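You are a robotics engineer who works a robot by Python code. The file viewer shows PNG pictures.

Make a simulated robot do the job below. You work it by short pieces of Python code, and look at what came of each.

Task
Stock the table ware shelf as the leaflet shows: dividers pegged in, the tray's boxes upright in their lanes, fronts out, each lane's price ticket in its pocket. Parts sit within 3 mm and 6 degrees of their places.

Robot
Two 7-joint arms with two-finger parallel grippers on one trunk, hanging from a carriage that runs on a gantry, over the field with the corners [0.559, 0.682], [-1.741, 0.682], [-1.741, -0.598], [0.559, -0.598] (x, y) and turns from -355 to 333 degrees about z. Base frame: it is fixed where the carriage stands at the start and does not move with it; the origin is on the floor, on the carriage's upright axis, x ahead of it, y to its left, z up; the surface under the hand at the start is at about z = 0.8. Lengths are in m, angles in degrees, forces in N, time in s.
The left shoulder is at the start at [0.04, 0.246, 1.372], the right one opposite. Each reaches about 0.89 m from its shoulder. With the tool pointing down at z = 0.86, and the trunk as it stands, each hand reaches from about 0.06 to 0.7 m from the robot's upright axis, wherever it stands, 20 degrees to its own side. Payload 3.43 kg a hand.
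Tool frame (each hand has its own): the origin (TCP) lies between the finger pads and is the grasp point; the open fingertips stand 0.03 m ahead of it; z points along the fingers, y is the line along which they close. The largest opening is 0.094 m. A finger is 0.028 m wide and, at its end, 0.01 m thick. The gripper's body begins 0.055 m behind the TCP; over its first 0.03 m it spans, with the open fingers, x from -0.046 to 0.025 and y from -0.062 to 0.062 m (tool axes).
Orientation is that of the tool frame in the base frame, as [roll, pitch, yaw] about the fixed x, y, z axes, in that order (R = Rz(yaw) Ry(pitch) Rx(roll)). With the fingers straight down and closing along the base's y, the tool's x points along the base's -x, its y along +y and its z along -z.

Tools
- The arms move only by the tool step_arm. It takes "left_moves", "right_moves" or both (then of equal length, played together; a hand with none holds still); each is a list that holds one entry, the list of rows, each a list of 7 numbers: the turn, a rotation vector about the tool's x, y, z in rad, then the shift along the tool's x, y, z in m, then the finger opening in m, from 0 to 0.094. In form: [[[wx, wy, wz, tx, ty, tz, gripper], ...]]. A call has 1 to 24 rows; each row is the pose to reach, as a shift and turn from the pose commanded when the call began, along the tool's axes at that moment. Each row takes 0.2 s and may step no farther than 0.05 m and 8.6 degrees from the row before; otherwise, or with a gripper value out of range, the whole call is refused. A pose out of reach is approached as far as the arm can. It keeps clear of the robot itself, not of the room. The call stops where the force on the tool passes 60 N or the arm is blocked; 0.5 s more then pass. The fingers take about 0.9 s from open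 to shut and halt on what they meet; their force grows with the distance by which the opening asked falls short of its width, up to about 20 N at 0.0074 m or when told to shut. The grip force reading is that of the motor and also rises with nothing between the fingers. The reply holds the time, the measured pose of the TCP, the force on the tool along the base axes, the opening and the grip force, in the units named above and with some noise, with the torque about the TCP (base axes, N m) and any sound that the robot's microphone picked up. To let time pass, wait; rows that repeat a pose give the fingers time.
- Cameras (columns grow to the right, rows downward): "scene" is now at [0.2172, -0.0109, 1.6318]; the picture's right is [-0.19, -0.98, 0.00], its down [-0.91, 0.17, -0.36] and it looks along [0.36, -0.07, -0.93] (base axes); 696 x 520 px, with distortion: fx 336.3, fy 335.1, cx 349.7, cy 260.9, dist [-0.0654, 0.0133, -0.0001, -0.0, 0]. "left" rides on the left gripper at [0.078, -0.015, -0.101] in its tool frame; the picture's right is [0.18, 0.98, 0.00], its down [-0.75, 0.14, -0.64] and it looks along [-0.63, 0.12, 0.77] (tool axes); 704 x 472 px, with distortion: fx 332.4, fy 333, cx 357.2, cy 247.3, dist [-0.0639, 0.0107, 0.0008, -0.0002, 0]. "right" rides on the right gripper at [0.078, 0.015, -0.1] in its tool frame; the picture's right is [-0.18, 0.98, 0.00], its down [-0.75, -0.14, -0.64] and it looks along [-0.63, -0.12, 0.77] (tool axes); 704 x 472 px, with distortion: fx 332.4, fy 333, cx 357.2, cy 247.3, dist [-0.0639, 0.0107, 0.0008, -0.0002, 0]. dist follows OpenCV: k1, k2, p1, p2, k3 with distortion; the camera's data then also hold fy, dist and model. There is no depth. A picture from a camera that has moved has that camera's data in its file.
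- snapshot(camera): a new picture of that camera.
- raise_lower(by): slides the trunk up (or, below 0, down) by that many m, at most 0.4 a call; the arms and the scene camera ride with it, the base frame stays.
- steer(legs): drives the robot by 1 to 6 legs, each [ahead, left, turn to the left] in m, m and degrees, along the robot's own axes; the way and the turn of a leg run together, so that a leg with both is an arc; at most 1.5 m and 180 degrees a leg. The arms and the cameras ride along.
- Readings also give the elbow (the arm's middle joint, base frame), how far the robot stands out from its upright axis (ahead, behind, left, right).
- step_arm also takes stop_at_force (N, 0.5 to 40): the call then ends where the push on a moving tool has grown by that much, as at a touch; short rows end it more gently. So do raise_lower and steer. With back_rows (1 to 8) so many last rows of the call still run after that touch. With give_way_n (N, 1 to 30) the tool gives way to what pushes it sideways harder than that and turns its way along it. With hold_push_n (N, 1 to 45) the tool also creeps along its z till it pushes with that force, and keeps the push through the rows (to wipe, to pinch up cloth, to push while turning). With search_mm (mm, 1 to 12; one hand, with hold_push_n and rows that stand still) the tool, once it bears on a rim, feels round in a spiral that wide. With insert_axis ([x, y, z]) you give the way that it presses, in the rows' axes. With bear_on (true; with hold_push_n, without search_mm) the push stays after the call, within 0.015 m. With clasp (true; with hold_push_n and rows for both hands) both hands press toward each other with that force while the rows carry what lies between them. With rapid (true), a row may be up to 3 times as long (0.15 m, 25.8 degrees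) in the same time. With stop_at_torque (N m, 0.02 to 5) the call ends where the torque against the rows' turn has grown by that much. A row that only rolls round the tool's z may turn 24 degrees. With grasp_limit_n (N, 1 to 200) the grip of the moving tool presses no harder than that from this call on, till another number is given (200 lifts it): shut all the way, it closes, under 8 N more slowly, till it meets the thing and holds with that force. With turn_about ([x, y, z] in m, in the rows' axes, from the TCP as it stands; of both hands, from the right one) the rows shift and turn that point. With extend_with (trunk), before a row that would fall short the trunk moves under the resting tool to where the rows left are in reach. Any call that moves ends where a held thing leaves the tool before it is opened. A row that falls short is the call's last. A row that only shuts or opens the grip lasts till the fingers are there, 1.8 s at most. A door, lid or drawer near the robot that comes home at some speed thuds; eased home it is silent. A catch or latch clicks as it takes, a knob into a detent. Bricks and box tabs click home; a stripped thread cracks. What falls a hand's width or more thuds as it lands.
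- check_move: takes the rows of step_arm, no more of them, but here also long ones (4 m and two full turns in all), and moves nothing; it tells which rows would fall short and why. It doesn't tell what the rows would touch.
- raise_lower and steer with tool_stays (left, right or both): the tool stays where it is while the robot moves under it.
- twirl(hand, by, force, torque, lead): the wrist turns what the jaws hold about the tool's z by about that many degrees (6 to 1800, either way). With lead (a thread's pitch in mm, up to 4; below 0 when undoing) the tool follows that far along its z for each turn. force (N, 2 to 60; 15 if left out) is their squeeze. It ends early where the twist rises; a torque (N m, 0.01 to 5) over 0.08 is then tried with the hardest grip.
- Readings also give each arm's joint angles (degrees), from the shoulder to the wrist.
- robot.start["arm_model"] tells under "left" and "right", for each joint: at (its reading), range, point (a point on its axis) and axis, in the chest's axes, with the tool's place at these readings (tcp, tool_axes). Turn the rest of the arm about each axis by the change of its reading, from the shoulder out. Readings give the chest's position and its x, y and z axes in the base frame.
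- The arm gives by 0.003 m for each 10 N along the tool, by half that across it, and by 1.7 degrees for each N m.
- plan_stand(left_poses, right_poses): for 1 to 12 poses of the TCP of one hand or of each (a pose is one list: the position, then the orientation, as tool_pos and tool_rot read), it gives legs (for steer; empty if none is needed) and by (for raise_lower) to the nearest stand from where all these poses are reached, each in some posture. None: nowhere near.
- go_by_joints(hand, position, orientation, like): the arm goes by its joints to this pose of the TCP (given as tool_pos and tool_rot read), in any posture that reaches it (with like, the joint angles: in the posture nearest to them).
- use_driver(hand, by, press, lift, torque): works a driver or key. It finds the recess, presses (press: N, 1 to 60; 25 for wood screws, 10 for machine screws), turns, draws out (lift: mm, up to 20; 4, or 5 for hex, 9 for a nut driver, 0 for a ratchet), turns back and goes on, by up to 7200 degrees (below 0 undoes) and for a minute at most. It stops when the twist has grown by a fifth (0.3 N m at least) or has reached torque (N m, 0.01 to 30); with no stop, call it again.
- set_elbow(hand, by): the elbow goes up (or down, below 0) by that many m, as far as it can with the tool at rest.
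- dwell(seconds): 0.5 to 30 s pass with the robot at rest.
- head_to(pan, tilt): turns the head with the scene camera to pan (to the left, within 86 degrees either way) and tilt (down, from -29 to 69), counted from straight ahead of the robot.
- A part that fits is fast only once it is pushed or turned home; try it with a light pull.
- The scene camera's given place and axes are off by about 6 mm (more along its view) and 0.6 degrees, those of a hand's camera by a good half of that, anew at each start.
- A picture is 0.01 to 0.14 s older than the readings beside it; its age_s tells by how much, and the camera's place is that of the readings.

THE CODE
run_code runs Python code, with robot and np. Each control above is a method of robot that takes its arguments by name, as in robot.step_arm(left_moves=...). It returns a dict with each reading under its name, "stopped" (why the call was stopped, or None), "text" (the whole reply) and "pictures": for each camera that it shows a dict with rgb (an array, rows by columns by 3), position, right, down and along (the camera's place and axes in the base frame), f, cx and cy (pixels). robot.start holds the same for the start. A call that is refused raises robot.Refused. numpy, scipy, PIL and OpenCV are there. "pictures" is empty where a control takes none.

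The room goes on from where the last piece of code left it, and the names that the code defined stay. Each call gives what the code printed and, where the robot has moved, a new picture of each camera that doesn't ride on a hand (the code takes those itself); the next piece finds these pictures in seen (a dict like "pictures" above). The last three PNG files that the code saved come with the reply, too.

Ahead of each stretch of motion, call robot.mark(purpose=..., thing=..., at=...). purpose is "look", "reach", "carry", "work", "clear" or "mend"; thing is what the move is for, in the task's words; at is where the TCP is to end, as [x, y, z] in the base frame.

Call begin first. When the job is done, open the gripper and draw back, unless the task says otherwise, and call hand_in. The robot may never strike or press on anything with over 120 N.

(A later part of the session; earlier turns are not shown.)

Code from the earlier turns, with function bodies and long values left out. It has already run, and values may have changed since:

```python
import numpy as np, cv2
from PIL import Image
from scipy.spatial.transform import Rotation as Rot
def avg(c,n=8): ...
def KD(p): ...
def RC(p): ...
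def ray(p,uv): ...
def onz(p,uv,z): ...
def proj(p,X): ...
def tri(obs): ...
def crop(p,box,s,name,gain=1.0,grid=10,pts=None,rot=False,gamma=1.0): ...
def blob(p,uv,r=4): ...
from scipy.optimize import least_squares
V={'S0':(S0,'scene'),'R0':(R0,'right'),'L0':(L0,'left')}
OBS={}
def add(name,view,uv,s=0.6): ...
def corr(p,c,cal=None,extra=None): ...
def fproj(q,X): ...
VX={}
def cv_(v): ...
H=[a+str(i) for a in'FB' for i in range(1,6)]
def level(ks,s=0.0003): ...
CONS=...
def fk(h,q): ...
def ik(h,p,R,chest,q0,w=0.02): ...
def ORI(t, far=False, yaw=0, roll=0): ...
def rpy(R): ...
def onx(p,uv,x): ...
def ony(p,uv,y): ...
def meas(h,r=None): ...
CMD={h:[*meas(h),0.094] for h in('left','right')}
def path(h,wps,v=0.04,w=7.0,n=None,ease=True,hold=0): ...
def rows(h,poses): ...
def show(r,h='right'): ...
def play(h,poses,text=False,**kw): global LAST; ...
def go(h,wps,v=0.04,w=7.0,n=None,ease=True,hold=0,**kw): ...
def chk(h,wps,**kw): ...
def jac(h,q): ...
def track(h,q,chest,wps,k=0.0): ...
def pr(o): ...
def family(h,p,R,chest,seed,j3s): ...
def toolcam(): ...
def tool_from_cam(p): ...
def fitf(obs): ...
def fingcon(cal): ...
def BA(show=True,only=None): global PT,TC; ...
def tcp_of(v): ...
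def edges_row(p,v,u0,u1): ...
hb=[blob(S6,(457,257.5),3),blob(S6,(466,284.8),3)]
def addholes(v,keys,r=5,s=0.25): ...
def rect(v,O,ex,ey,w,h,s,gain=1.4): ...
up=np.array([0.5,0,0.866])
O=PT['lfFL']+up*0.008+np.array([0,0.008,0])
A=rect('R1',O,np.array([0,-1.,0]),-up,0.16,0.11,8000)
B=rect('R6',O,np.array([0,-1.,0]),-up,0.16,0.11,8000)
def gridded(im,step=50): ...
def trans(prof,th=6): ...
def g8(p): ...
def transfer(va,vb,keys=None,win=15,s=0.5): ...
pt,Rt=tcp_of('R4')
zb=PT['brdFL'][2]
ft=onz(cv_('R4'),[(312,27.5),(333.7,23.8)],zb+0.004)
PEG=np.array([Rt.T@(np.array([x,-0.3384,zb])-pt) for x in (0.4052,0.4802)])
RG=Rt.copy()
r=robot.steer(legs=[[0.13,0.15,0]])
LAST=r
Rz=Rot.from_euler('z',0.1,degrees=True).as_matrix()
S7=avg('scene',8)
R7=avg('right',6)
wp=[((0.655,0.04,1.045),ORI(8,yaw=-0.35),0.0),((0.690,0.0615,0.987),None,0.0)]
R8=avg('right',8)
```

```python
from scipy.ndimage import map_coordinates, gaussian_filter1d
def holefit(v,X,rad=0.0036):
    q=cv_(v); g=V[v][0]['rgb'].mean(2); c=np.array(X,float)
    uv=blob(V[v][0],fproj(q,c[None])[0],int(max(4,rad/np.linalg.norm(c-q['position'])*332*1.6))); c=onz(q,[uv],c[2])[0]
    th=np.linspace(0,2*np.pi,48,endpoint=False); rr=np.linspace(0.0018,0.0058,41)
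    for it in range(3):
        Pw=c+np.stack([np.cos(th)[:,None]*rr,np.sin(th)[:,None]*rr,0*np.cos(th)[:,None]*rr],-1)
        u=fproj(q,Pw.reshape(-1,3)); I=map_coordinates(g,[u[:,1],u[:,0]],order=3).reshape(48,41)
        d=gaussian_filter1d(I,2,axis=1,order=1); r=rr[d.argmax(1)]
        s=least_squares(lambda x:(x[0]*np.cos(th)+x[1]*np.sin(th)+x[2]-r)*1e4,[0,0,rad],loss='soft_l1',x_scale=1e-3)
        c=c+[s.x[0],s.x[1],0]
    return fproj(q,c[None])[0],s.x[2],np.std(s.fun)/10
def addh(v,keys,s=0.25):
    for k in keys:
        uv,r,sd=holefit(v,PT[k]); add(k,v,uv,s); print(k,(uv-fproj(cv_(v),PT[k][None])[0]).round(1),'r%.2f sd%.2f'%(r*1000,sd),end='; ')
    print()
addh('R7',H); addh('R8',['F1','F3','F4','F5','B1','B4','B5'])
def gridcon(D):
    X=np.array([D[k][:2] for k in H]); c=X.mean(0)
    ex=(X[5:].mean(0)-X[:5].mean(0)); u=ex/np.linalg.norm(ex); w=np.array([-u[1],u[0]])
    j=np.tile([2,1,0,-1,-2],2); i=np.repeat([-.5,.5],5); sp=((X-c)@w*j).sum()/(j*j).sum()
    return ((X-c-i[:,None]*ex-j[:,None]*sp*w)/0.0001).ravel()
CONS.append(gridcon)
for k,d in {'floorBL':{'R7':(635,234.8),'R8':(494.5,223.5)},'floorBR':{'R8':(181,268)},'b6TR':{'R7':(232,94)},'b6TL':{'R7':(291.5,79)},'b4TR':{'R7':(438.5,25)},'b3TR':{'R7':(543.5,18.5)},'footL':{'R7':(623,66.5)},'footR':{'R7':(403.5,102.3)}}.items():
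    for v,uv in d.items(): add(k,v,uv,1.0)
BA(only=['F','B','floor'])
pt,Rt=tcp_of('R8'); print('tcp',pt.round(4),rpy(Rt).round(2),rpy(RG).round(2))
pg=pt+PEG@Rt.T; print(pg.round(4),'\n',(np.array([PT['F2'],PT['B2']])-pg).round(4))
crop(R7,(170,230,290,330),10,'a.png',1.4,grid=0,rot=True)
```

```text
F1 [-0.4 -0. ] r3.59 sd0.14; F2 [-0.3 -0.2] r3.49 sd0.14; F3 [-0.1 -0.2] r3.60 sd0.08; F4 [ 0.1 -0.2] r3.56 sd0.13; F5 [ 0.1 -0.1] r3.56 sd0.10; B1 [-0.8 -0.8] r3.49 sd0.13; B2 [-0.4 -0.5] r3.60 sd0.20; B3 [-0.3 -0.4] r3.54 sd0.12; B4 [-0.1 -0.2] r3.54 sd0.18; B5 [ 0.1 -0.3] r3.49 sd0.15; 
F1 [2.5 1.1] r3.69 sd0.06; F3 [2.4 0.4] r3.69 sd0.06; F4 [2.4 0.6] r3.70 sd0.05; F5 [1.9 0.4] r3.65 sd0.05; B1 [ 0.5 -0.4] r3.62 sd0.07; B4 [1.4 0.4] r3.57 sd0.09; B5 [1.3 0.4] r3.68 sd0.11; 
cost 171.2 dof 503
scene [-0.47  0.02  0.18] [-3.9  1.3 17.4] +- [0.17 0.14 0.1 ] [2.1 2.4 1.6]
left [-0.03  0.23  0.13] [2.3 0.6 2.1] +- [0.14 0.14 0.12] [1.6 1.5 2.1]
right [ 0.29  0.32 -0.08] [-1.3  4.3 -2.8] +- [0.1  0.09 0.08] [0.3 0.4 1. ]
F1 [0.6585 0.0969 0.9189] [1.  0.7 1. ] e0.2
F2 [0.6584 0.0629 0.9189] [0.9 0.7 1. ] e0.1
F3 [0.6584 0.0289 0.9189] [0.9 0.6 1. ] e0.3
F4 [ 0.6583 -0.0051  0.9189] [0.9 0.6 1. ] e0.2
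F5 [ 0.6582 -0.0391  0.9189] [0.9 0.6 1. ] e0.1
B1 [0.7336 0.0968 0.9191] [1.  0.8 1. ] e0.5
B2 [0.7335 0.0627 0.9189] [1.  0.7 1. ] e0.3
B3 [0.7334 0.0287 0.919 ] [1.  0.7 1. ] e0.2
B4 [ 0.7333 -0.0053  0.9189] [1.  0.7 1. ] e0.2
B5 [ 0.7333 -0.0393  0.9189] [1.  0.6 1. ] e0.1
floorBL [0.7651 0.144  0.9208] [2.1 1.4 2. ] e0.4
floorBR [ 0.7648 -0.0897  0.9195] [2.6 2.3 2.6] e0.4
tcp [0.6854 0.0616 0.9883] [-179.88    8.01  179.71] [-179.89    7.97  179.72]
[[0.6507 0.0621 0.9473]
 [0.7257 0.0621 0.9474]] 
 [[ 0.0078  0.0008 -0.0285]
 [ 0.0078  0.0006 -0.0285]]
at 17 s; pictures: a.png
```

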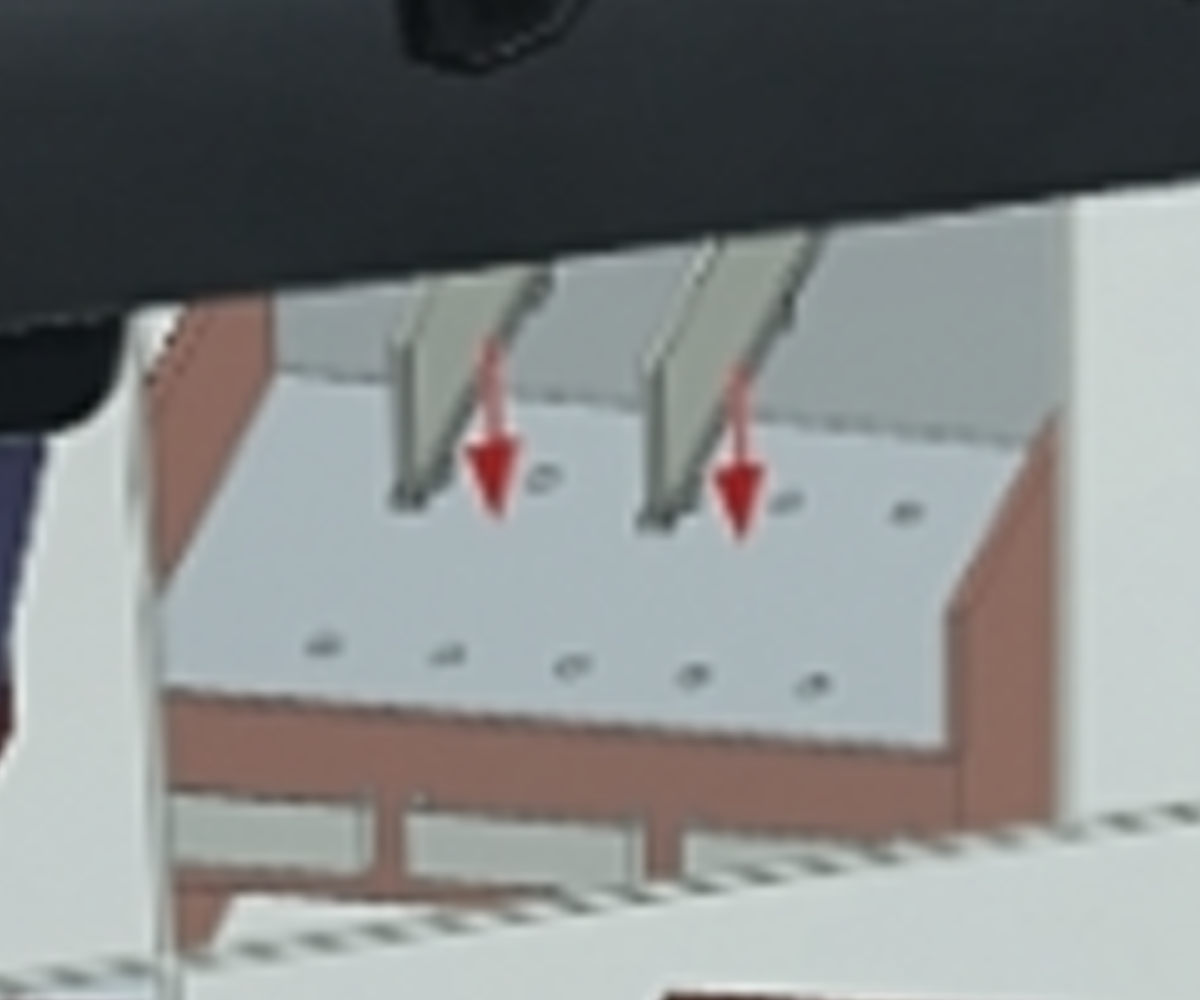

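```python
pt4,RG=tcp_of('R4'); zb=PT['brdFL'][2]
bh=onz(cv_('R6'),[holefit('R6',np.r_[PT['bhN'][:2],zb])[0]],zb)[0]; print('bh',bh, 'foot',onz(cv_('R4'),[(312,27.5),(333.7,23.8)],zb+0.004).mean(0), PT['D1footfarL'])
PEG=np.array([RG.T@(np.array([x,bh[1],zb])-pt4) for x in (bh[0],bh[0]+0.075)]); print(PEG.round(4))
def pegerr(v,col):
    pt,Rt=tcp_of(v); pg=pt+PEG@Rt.T; e=np.array([PT['F%d'%col],PT['B%d'%col]])-pg; print('peg err mm',(e*1000).round(1).tolist(),rpy(Rt).round(2)); return e
def pnp(v,keys,quiet=False):
    """refit only this view's pose from known points"""
    X=np.array([PT[k] for k in keys]); uv=np.array([[o[1] for o in OBS[k] if o[0]==v][0] for k in keys]); sg=np.array([[o[2] for o in OBS[k] if o[0]==v][0] for k in keys])[:,None]
    s=least_squares(lambda x:np.r_[((fproj(corr(V[v][0],V[v][1],None,x),X)-uv)/sg).ravel(),x/np.r_[[0.0015]*3,[0.001]*3]],np.zeros(6),x_scale=1e-3,loss='soft_l1')
    VX[v]=s.x; print('pnp',v,np.degrees(s.x[:3]).round(2),(s.x[3:]*1000).round(1),'cost %.1f'%(2*s.cost))
e=pegerr('R8',2).mean(0)
go('right',[(CMD['right'][0]+e+[0,0,0.014],None,0.0)],v=0.01,hold=1)
R9=avg('right',8); V['R9']=(R9,'right'); ks=['F1','F3','F4','F5','B1','B4','B5']; addh('R9',ks); pnp('R9',ks); e=pegerr('R9',2)
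crop(R9,(0,0,704,330),2.2,'b.png',1.4,grid=50)
```

```text
bh [ 0.40508457 -0.33824218  0.81548533] foot [ 0.37770609 -0.33826049  0.81948533] [ 0.50702945 -0.33481014  0.81966856]
[[ 0.0402  0.0005  0.0359]
 [-0.0341  0.0009  0.0463]]
peg err mm [[7.9, 0.7, -28.3], [7.9, 0.5, -28.3]] [-179.88    8.01  179.71]
t 18.5 stop None pos [0.6937, 0.0632, 0.9719] err mm [-4.2  1.1 -0.8] rot err [-0.   -0.    0.05] F [0.3, 0.0, -0.5] T [-0.02, 0.03, 0.02] gap 0.0077 20.0 q [87.1, 15.0, -111.4, 75.1, -64.1, -4.3, 151.4] chest [0.1289, 0.1544, 1.3714]
F1 [ 0.9 -2.1] r3.72 sd0.05; F3 [ 1.  -2.2] r3.68 sd0.04; F4 [ 0.8 -2.3] r3.64 sd0.06; F5 [ 0.7 -2.3] r3.66 sd0.05; B1 [ 0.3 -1.9] r3.58 sd0.07; B4 [ 0.5 -1.8] r3.65 sd0.08; B5 [ 0.3 -1.7] r3.55 sd0.10; 
pnp R9 [-0.03  0.06 -0.03] [-0.5  0.9 -0.1] cost 3.1
peg err mm [[-0.7, 0.5, -12.9], [-0.7, 0.3, -12.8]] [-179.88    7.93  179.71]
at 19 s; pictures: scene, b.png
```

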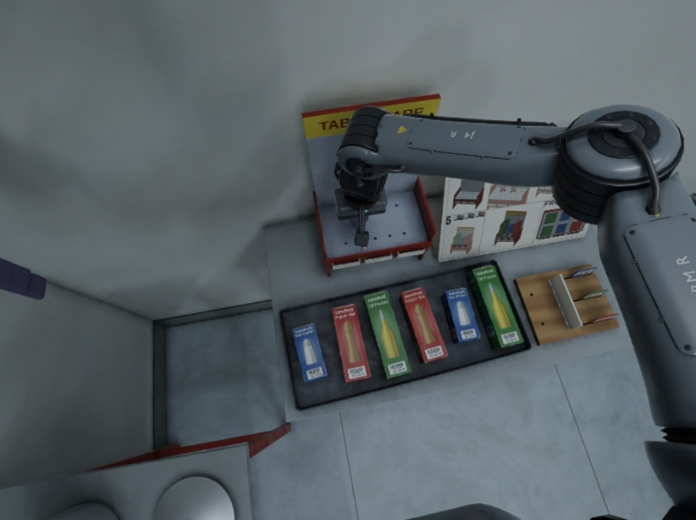

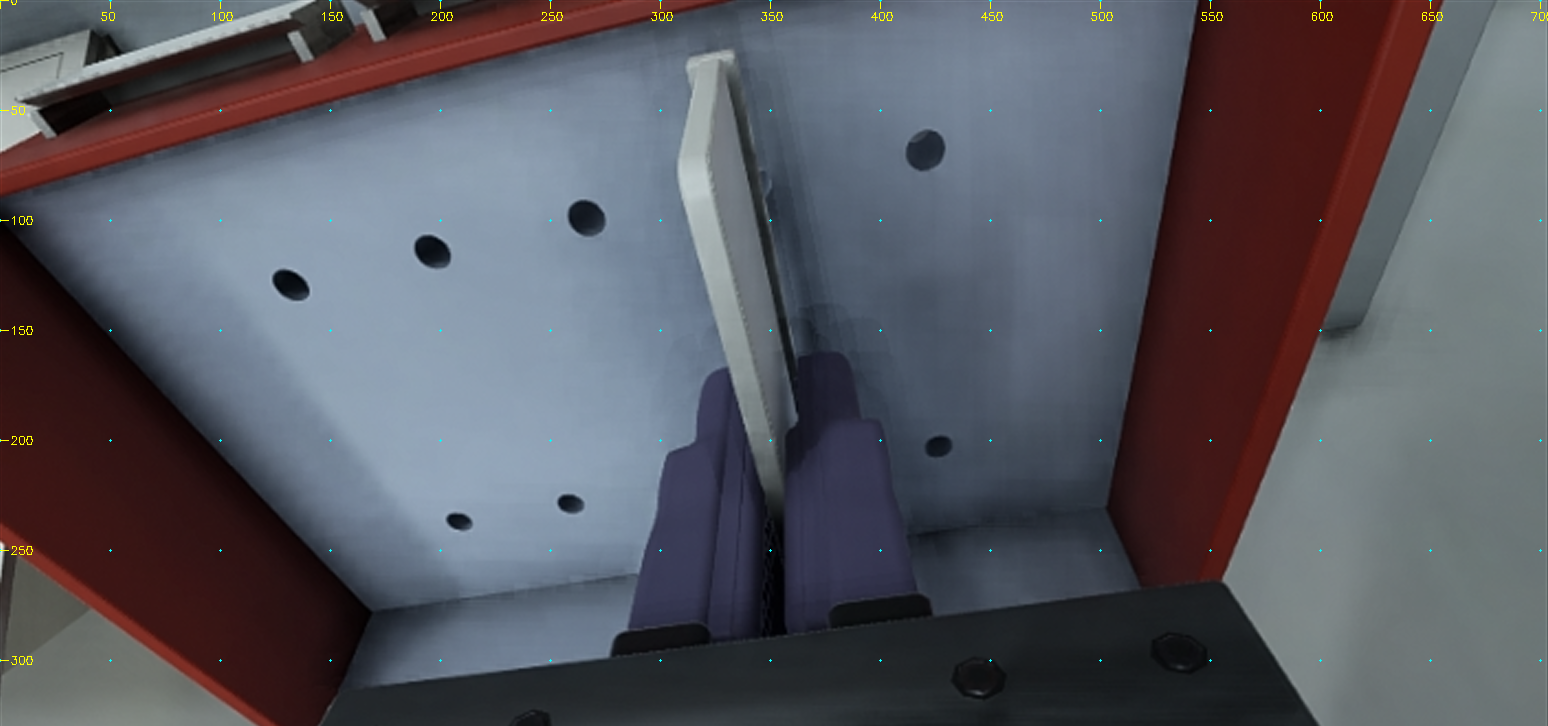

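```python
robot.mark(purpose='work',thing='first divider',at=[0.693,0.0625,0.959])
p=CMD['right'][0]+np.r_[e.mean(0)[:2],0]; R=CMD['right'][1]
r=play('right',[(p+[0,0,-d],R,0.0) for d in (0.001,0.003,0.005,0.007,0.009,0.011,0.013,0.015,0.017)],stop_at_force=8,text=True)
R10=avg('right',8); V['R10']=(R10,'right'); addh('R10',ks); pnp('R10',ks); e=pegerr('R10',2)
crop(R10,(0,0,704,330),2.2,'b.png',1.4,grid=50)
```

```text
t 21.0 stop stopped in row 9 (right hand): the force on the tool changed by as much as was asked; the commanded pose now lies on the row's line, as far along as the tool got pos [0.6948, 0.0616, 0.9597] err mm [-2.4 -0.9  4. ] rot err [-0.   -0.    0.05] F [-0.6, -0.2, 0.9] T [0.02, 0.03, 0.05] gap 0.0077 20.3 q [85.7, 14.6, -111.5, 74.0, -63.3, -5.0, 150.7] chest [0.1289, 0.1545, 1.3714]
time: 21.0
left_tool_pos: [0.5356, 0.5659, 1.252]
left_tool_rot: [-179.9, 0.1, 180.0]
left_force: [0.8, 0.6, -0.2]
left_ft_torque: [0.0, 0.04, -0.02]
left_finger_gap: 0.094
left_grasp_force: 0.0
left_joint angles: [-15.6, 129.6, 16.4, 115.5, -68.6, 32.2, 133.1]
left_elbow: [0.2599, 0.6557, 1.5784]
right_tool_pos: [0.6948, 0.0616, 0.9597]
right_tool_rot: [-180.0, 8.0, 179.7]
right_force: [-0.6, -0.2, 0.9]
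right_ft_torque: [0.02, 0.03, 0.05]
right_finger_gap: 0.0077
right_grasp_force: 20.3
right_joint angles: [85.7, 14.6, -111.5, 74.0, -63.3, -5.0, 150.7]
right_elbow: [0.5024, -0.1512, 1.3352]
right joints allow a turn about the tool's z of: [30.0, -340.0]
trunk travel left (down, up): [-0.524, 0.257]
robot x, y, heading: [0.1303, 0.1522, 0.0]
stands out: [0.601, 0.094, 0.586, 0.385]
chest position: [0.1289, 0.1545, 1.3714]
chest axes: [[1.0, 0.0001, 0.0], [-0.0001, 1.0, 0.0001], [0.0, -0.0001, 1.0]]
head pan, tilt: [-10.8, 68.6]
stopped in row 9 (right hand): the force on the tool changed by as much as was asked; the commanded pose now lies on the row's line, as far along as the tool got
F1 [3.7 1.1] r3.73 sd0.05; F3 [3.9 0.7] r3.69 sd0.05; F4 [3.9 0.6] r3.69 sd0.04; F5 [3.7 0.5] r3.68 sd0.06; B1 [2.2 0.2] r3.62 sd0.09; B4 [2.5 0.3] r3.62 sd0.09; B5 [2.4 0.2] r3.66 sd0.10; 
pnp R10 [ 0.01  0.06 -0.01] [-1.6 -0.1 -0.5] cost 4.5
peg err mm [[-0.3, -0.1, -0.8], [-0.3, -0.3, -0.9]] [-179.9     8.06  179.75]
at 21 s; pictures: scene, b.png
```

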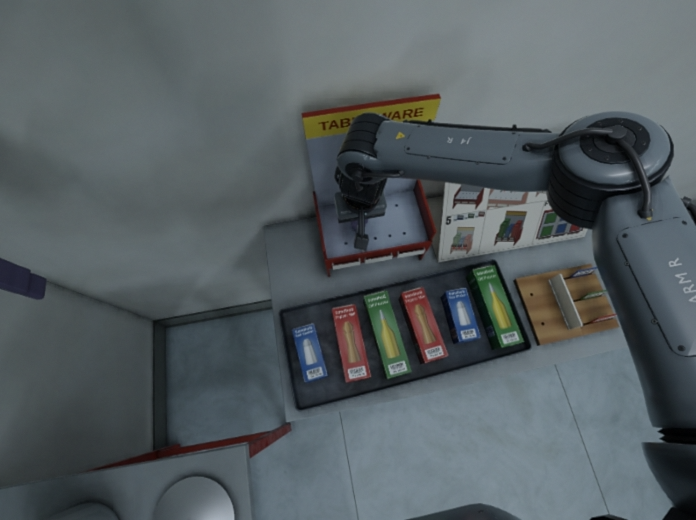

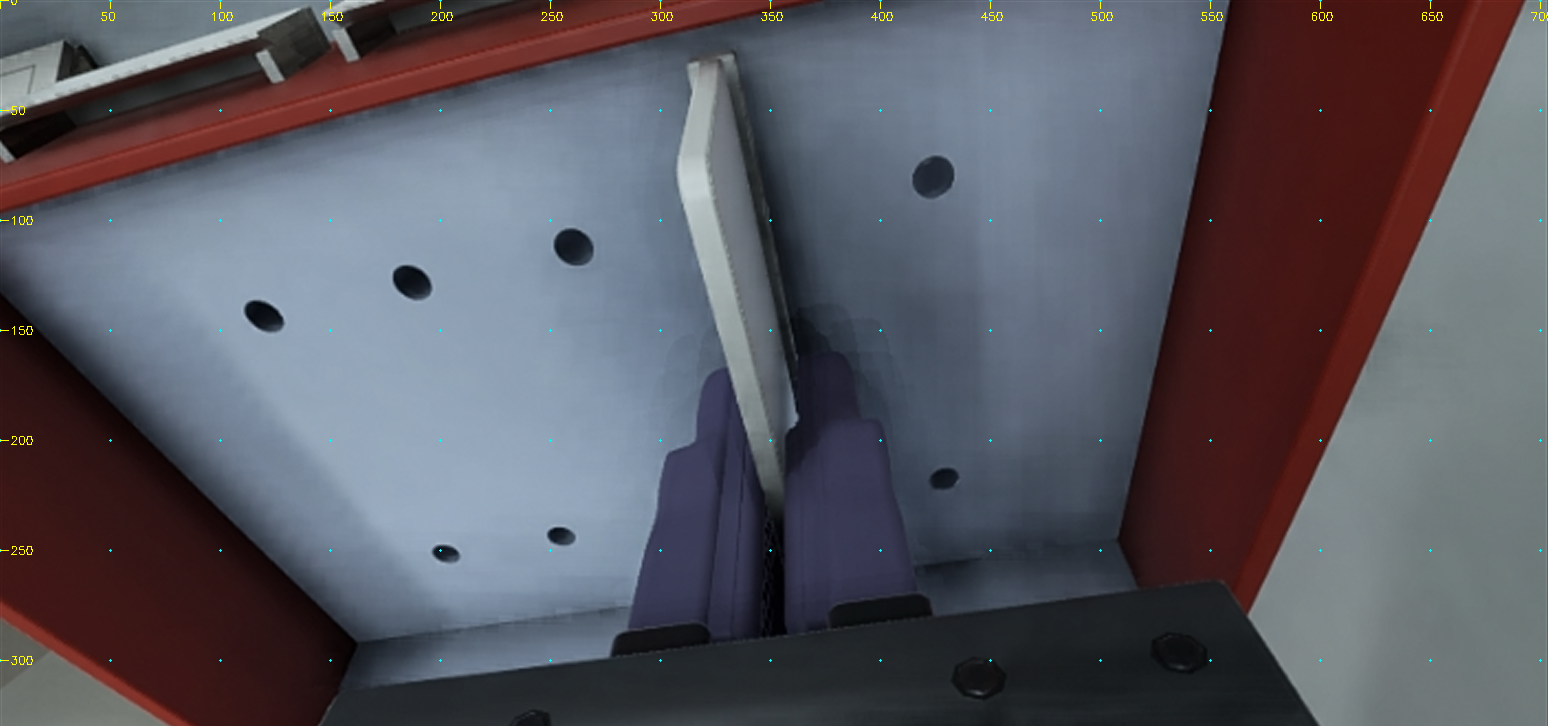

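```python
def resync(h='right'):
    CMD[h][0]=meas(h)[0]
resync()
p=CMD['right'][0]; R=CMD['right'][1]
wp=[(p+[-0.003,0,0.05],None,0.03),((0.63,0.0,1.06),None,0.03),((0.49,-0.30,1.0),None,0.03),((0.4405,-0.398,0.915),ORI(8,yaw=-0.3),0.03)]
CMD['right'][2]=0.03
chk('right',wp,v=0.045)
```

```text
16 every row is in reach
at 21 s; pictures: scene
```

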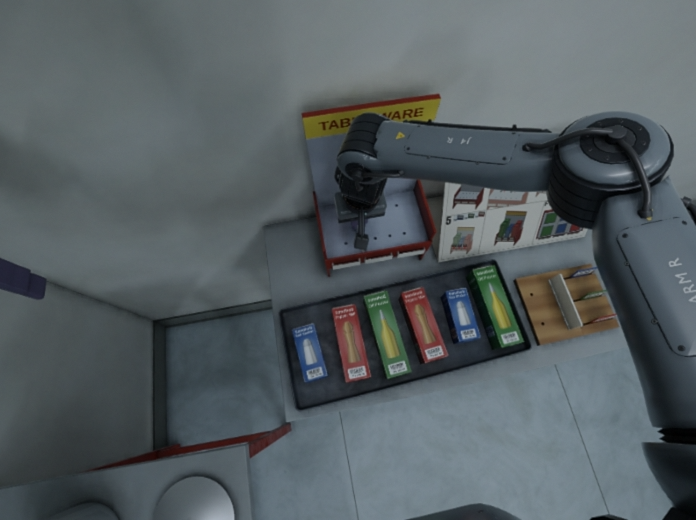

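```python
robot.mark(purpose='clear',thing='first divider',at=(p+[-0.01,0,0.06]).tolist())
play('right',[(p,R,0.03)]+path('right',[(p+[-0.002,0,0.035],None,0.03),(p+[-0.012,0,0.065],None,0.03)],v=0.03))
R11=avg('right',6); V['R11']=(R11,'right')
crop(R11,(0,0,704,330),2.2,'a.png',1.4,grid=50)
robot.mark(purpose='reach',thing='second divider',at=[0.4405,-0.398,0.857])
go('right',[((0.62,-0.02,1.06),None,0.03),((0.485,-0.31,1.0),None,0.03),((0.4405,-0.398,0.912),ORI(8,yaw=-0.3),0.024)],v=0.045,hold=1)
R12=avg('right',8); V['R12']=(R12,'right'); print(tcp_of('R12'))
crop(R12,(0,0,704,330),2.2,'b.png',1.4,grid=50,pts=fproj(cv_('R12'),np.array(list(PT.values()))))
```

```text
t 23.0 stop None pos [0.6812, 0.0621, 1.025] err mm [-1.6  0.5  0.3] rot err [-0.   -0.1   0.05] F [-0.6, -0.2, 0.0] T [-0.01, -0.01, 0.0] gap 0.0293 0.1 q [91.2, 18.5, -106.8, 83.0, -70.4, -4.3, 155.1] chest [0.1289, 0.1544, 1.3714]
t 26.5 stop None pos [0.4409, -0.3966, 0.9133] err mm [0.4 1.4 1.3] rot err [0.3  0.2  0.24] F [0.2, 0.3, -0.4] T [0.03, 0.02, -0.03] gap 0.0247 0.0 q [80.6, 92.3, -119.0, 102.8, -44.4, -8.4, 96.9] chest [0.1289, 0.1545, 1.3714]
(array([ 0.43980337, -0.3966888 ,  0.91202538]), array([[-0.99092483,  0.001939  ,  0.13440323],
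       [ 0.00250832,  0.99998858,  0.00406674],
       [-0.13439381,  0.00436696, -0.99091838]]))
at 27 s; pictures: scene, a.png, b.png
```

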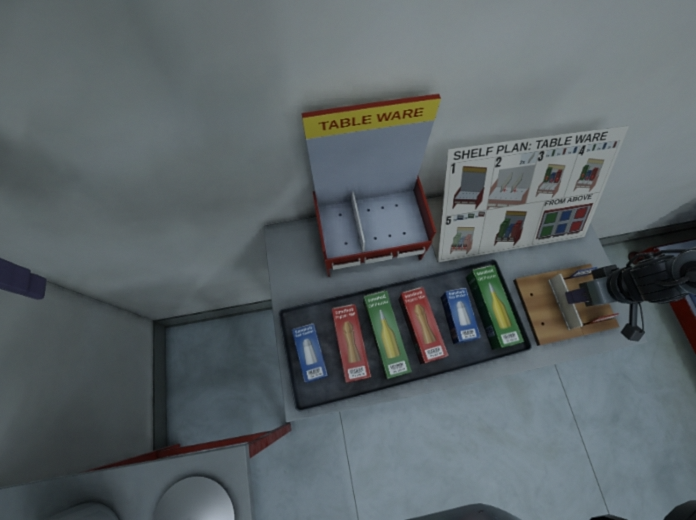

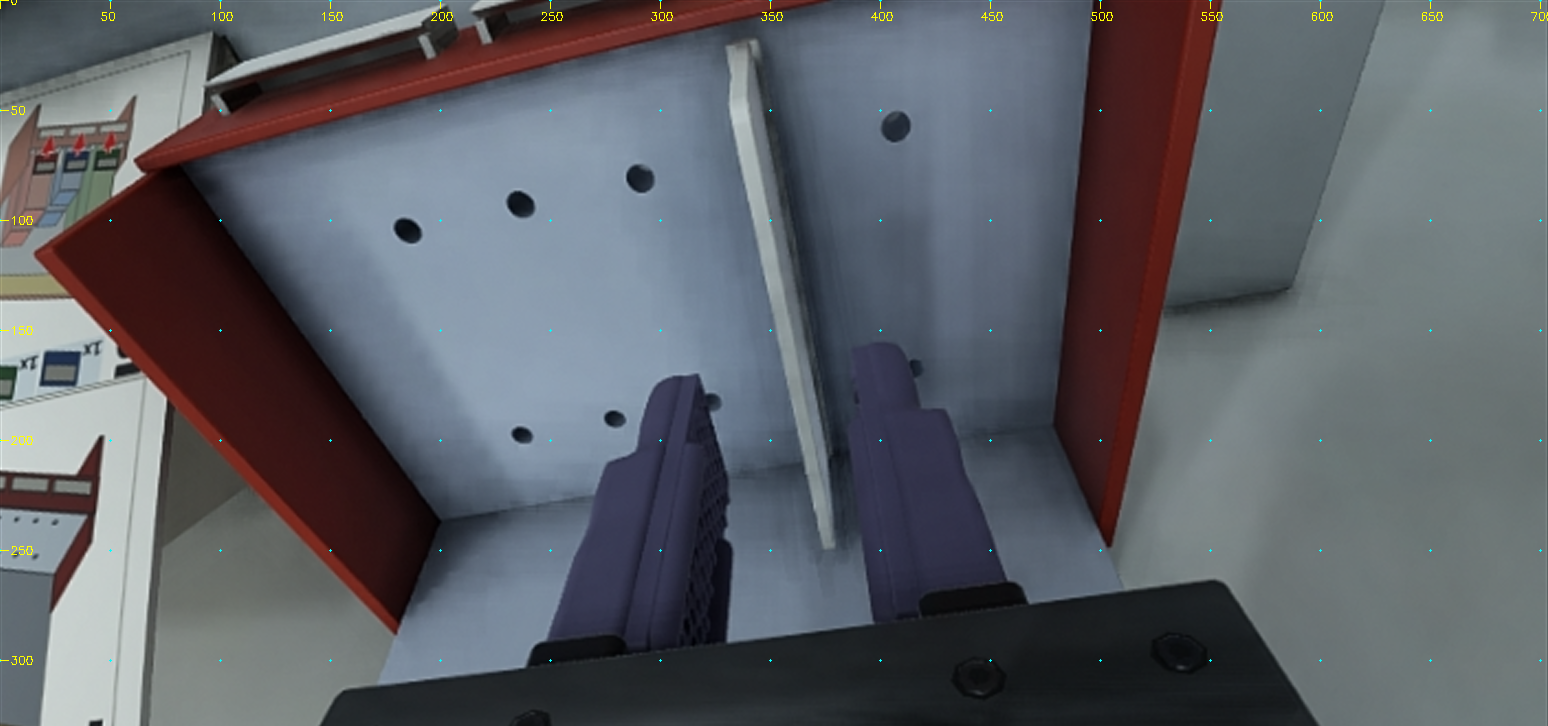

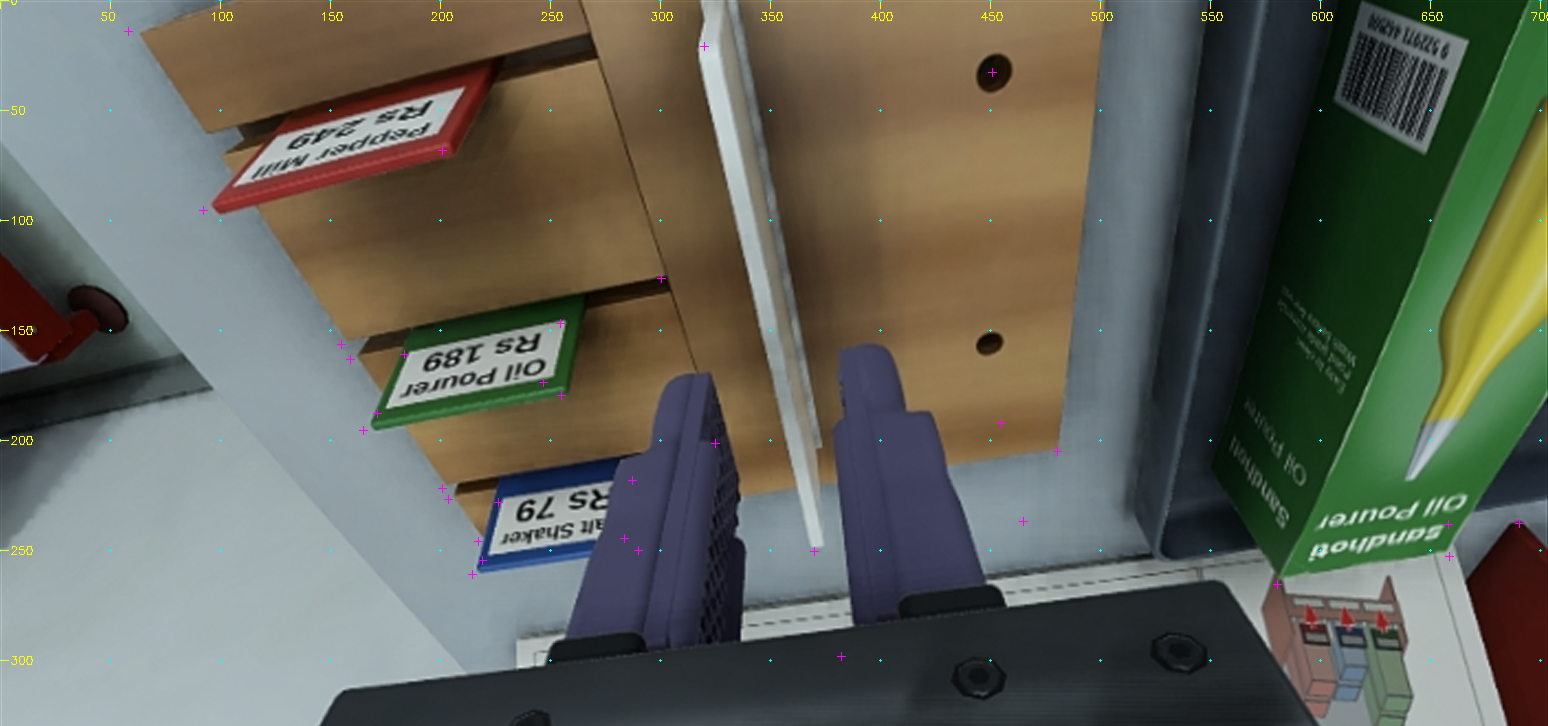

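```python
PP=fproj(cv_('R12'),np.array(list(PT.values())))
crop(R12,(50,0,320,150),6,'a.png',1.4,pts=PP)
crop(R12,(140,110,400,275),6,'b.png',1.4,pts=PP)
crop(R12,(300,0,520,260),5,'c.png',1.4,pts=PP)
addh('R11',['F1','F3','F4','F5','B4','B5']); pnp('R11',['F1','F3','F4','F5','B4','B5'])
print('placed divider far top',onx(cv_('R11'),[(376.5,249)],0.7603),'near foot',onz(cv_('R11'),[(330.5,21),(345,18.3)],0.923))
```

```text
F1 [-0.3 -1.2] r3.68 sd0.06; F3 [ 0.3 -1.6] r3.65 sd0.27; F4 [ 0.4 -1.8] r3.64 sd0.07; F5 [ 0.5 -1.9] r3.62 sd0.08; B4 [-0.1 -1.7] r3.57 sd0.09; B5 [-0.1 -1.8] r3.61 sd0.11; 
pnp R11 [-0.02  0.05 -0.11] [ 0.1  1.2 -0.8] cost 4.3
placed divider far top [[0.7603     0.06164477 0.96738879]] near foot [[0.63203169 0.05925866 0.923     ]
 [0.63226183 0.06679644 0.923     ]]
at 27 s; pictures: a.png, b.png, c.png
```

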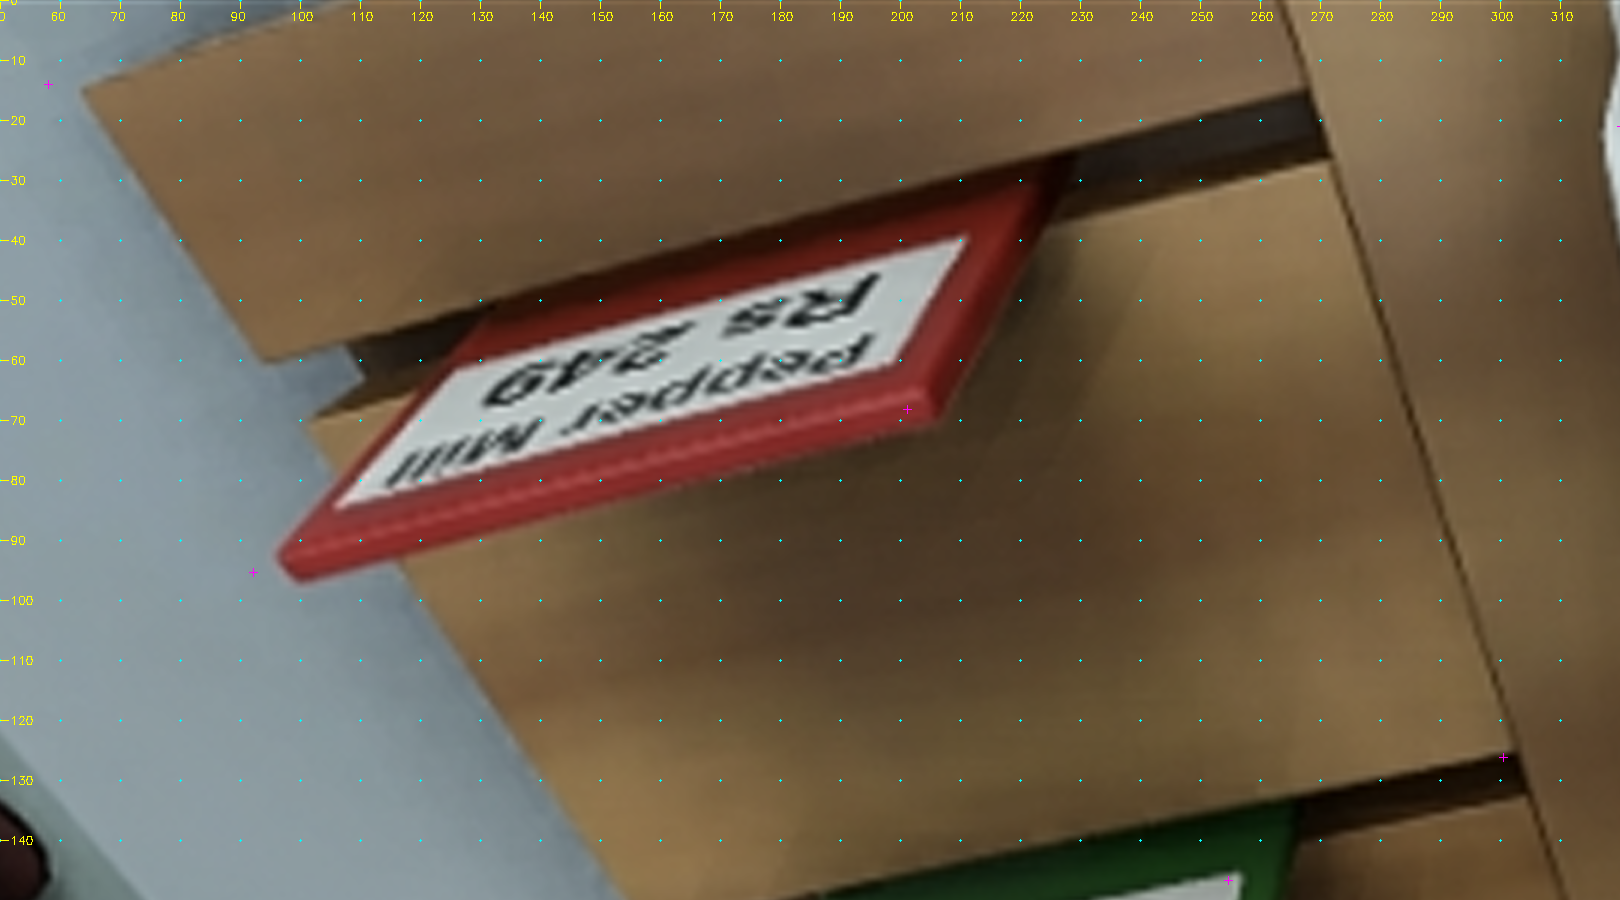

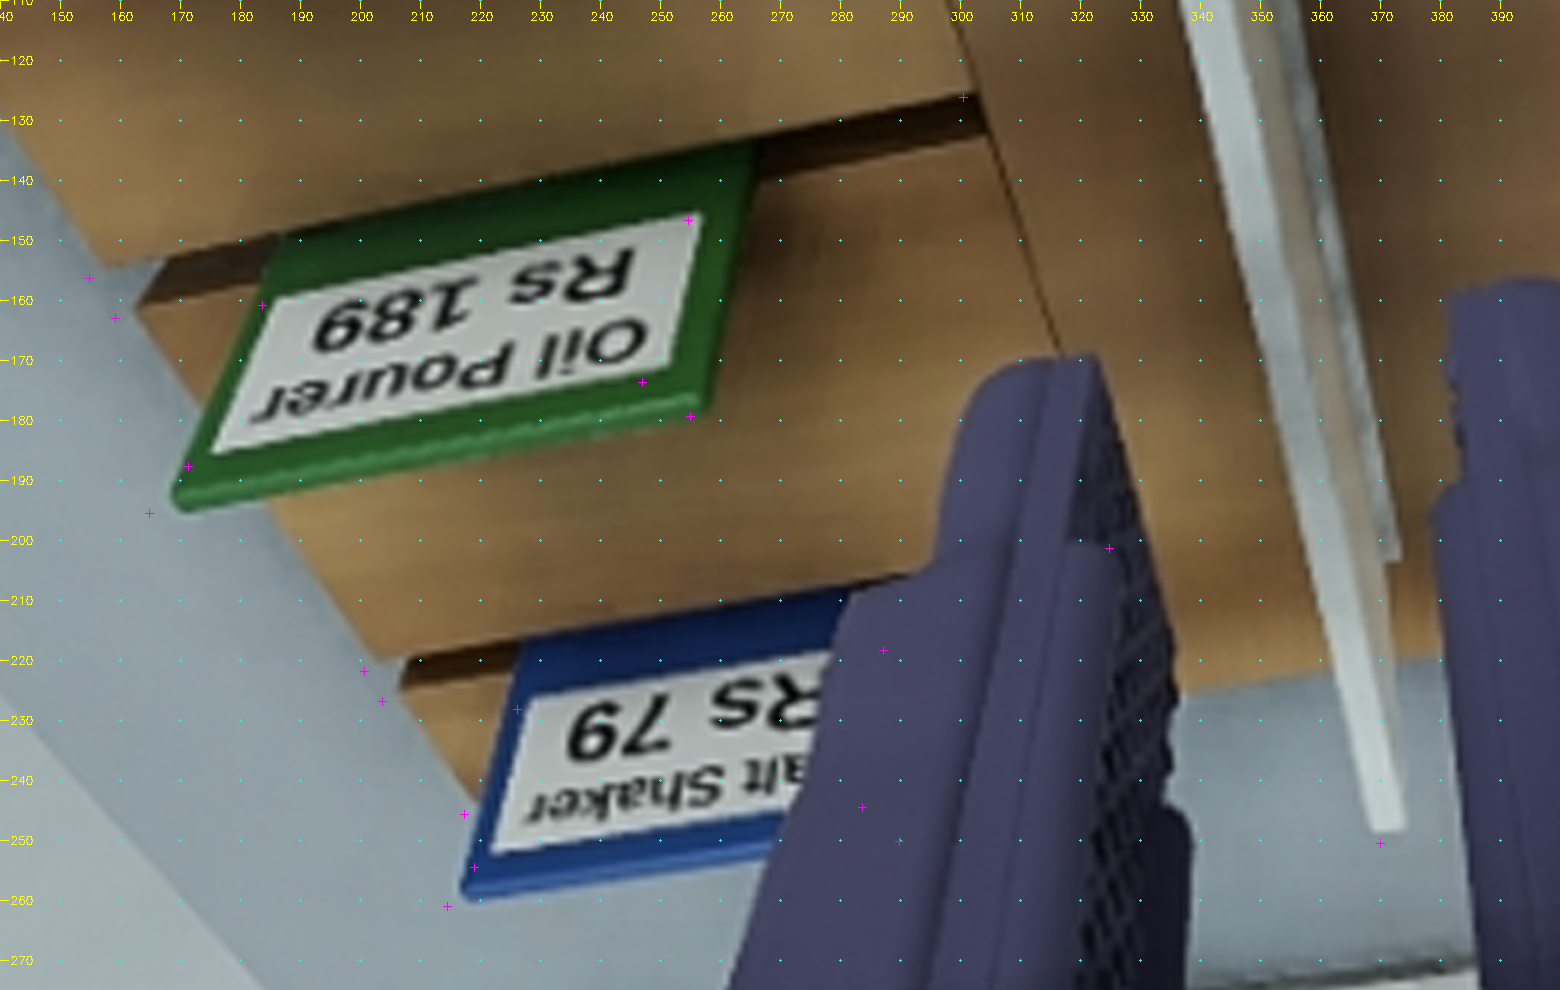

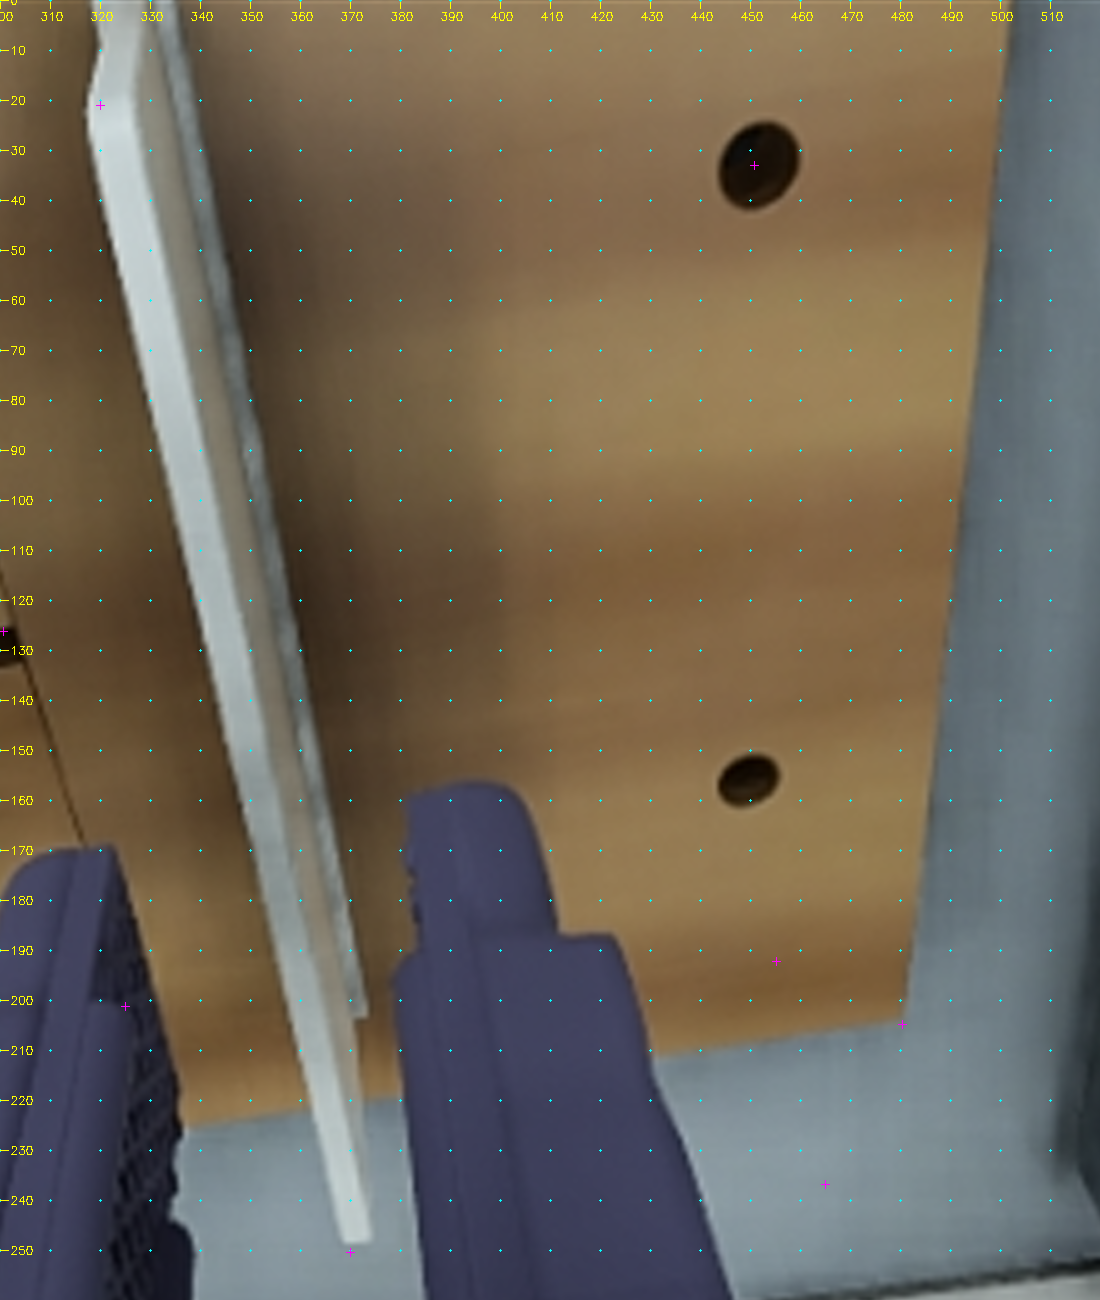

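```python
for k,uv in {'brdNR':(63.3,14.8),'trL':(205,67.3),'trR':(97.5,95),'slotgNin':(302.5,125.2),'slotgN':(158,154.7),'slotgF':(162.3,161.7),'slotbN':(203.5,220),'slotbF':(206,225.2),'lgTL':(251.5,171),'lgTR':(175,185.8),'lgBL':(257,145),'lgBR':(186.2,159.6),'tgL':(257.7,177.3),'tgR':(169.3,193.7),'lbTR':(221.5,252.2),'lbBR':(228.4,226.2),'tbR':(217,258.8),'D2far':(371.3,248.4),'brdFL':(480.7,203.8)}.items(): add(k,'R12',uv,0.6)
add('bhN','R12',holefit('R12',np.r_[PT['bhN'][:2],0.8155])[0],0.3)
add('bhF','R12',holefit('R12',np.r_[0.480,-0.3382,0.8155])[0],0.3); add('bhF','S6',hb[0],0.25)
add('bhF','S7',blob(S7,fproj(cv_('S7'),np.array([[0.480,-0.3382,0.8155]]))[0],3),0.25);add('bhN','S7',blob(S7,fproj(cv_('S7'),PT['bhN'][None])[0],3),0.25)
CONS.append(level(['bhN','bhF','brdFL'],0.0002))
BA(only=['bh','D2','t','brd','l','F3'])
pt,Rt=tcp_of('R12'); print(pt,rpy(Rt))
ln=onz(cv_('R12'),[(324,35),(340.5,100),(357,180),(371.3,248.4)],PT['D2far'][2]); print(ln.round(4))
print('slot bottom',ony(cv_('R12'),[(110.5,63.3),(101,69.8),(94.3,60.5)],PT['slotgF'][1]))
tgt=np.array([0.4400,ln[:,1].mean(),PT['D2far'][2]-0.007]); print(tgt,tgt-pt)
go('right',[(CMD['right'][0]+tgt-pt,ORI(8,yaw=-0.3),0.02)],v=0.025,hold=1)
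R13=avg('right',6); V['R13']=(R13,'right'); print(tcp_of('R13')[0])
crop(R13,(100,0,520,300),3.6,'a.png',1.4,grid=20,pts=fproj(cv_('R13'),np.array(list(PT.values()))))
```

```text
cost 202.3 dof 591
scene [-0.46 -0.02  0.14] [-3.6  1.7 17.8] +- [0.16 0.13 0.08] [1.9 2.2 1.5]
left [-0.    0.23  0.13] [2.8 0.5 2.4] +- [0.14 0.14 0.11] [1.6 1.5 2. ]
right [ 0.33  0.38 -0.1 ] [-1.4  4.4 -2.8] +- [0.09 0.07 0.06] [0.3 0.4 1. ]
F3 [0.6584 0.0293 0.9183] [0.8 0.5 0.9] e0.3
D2far [ 0.5068 -0.3987  0.863 ] [1.  0.6 1.3] e0.3
D2near [ 0.3783 -0.3977  0.863 ] [1.3 1.4 1.3] e0.2
brdFL [ 0.5268 -0.3138  0.8152] [1.  0.6 1.1] e0.6
brdFR [ 0.5268 -0.5271  0.8152] [1.3 1.2 1.2] e0.2
brdNR [ 0.3576 -0.5268  0.8152] [0.9 0.9 1.2] e0.4
tbL [ 0.5073 -0.4534  0.8516] [1.  0.8 1.1] e0.6
tbR [ 0.5068 -0.509   0.8516] [1.  0.9 1.1] e0.2
tgL [ 0.4476 -0.4536  0.8515] [0.9 0.7 1.1] e0.7
tgR [ 0.4468 -0.5089  0.8518] [0.9 0.9 1.1] e0.6
trL [ 0.3875 -0.4538  0.8516] [0.8 0.7 1.1] e0.7
trR [ 0.3873 -0.5089  0.8517] [0.8 0.8 1.1] e0.3
lgTL [ 0.4457 -0.458   0.8469] [0.9 0.9 1.2] e0.9
lgTR [ 0.4452 -0.5055  0.8474] [0.9 0.9 1.1] e0.4
lgBL [ 0.443  -0.4574  0.8233] [0.9 0.8 1.3] e0.4
lgBR [ 0.4421 -0.5043  0.8245] [0.9 1.  1.2] e0.6
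lbTL [ 0.5048 -0.4575  0.8478] [1.6 1.3 2. ] e0.4
lbTR [ 0.5053 -0.506   0.8472] [1.3 1.2 1.6] e0.4
lbBL [ 0.5026 -0.457   0.8237] [1.2 0.9 1.3] e0.3
lbBR [ 0.5018 -0.5046  0.8243] [1.1 1.  1.3] e0.2
bhN [ 0.4052 -0.3383  0.8152] [0.8 0.5 1.1] e0.1
lfNL [ 0.6187 -0.4015  0.8248] [2.5 1.2 3.3] e0.5
lfFL [ 0.6617 -0.4018  0.8992] [2.3 1.  2.4] e0.3
lfBL [ 0.6112 -0.1351  0.8055] [2.  1.2 2.6] e0.4
lfg1 [ 0.6422 -0.4462  0.8503] [8.8 4.1 8.6] e0.1
lfg2 [ 0.6411 -0.4438  0.8613] [8.6 4.  8.1] e0.0
lfb [ 0.6631 -0.488   0.8824] [9.9 5.5 8.1] e0.0
bhF [ 0.4798 -0.3385  0.8152] [0.9 0.5 1.1] e0.2
[ 0.43917012 -0.39735589  0.91388375] [179.77246996   7.73786857 179.8506588 ]
[[ 0.383  -0.3985  0.863 ]
 [ 0.4092 -0.3977  0.863 ]
 [ 0.4525 -0.3982  0.863 ]
 [ 0.5069 -0.3987  0.863 ]]
slot bottom [[ 0.38507443 -0.52727937  0.80365206]
 [ 0.38494308 -0.52727937  0.81424539]
 [ 0.37985983 -0.52727937  0.81457452]]
[ 0.44       -0.39828656  0.85602462] [ 0.00082988 -0.00093067 -0.05785912]
t 28.0 stop None pos [0.441, -0.3983, 0.8531] err mm [-0.3  0.6 -1. ] rot err [0.  0.  0.3] F [0.0, 0.5, -0.1] T [0.02, -0.03, -0.01] gap 0.0208 0.1 q [73.1, 84.2, -123.2, 95.2, -32.2, -6.7, 98.1] chest [0.1289, 0.1544, 1.3714]
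[ 0.44083769 -0.39935282  0.85271024]
at 28 s; pictures: scene, a.png
```

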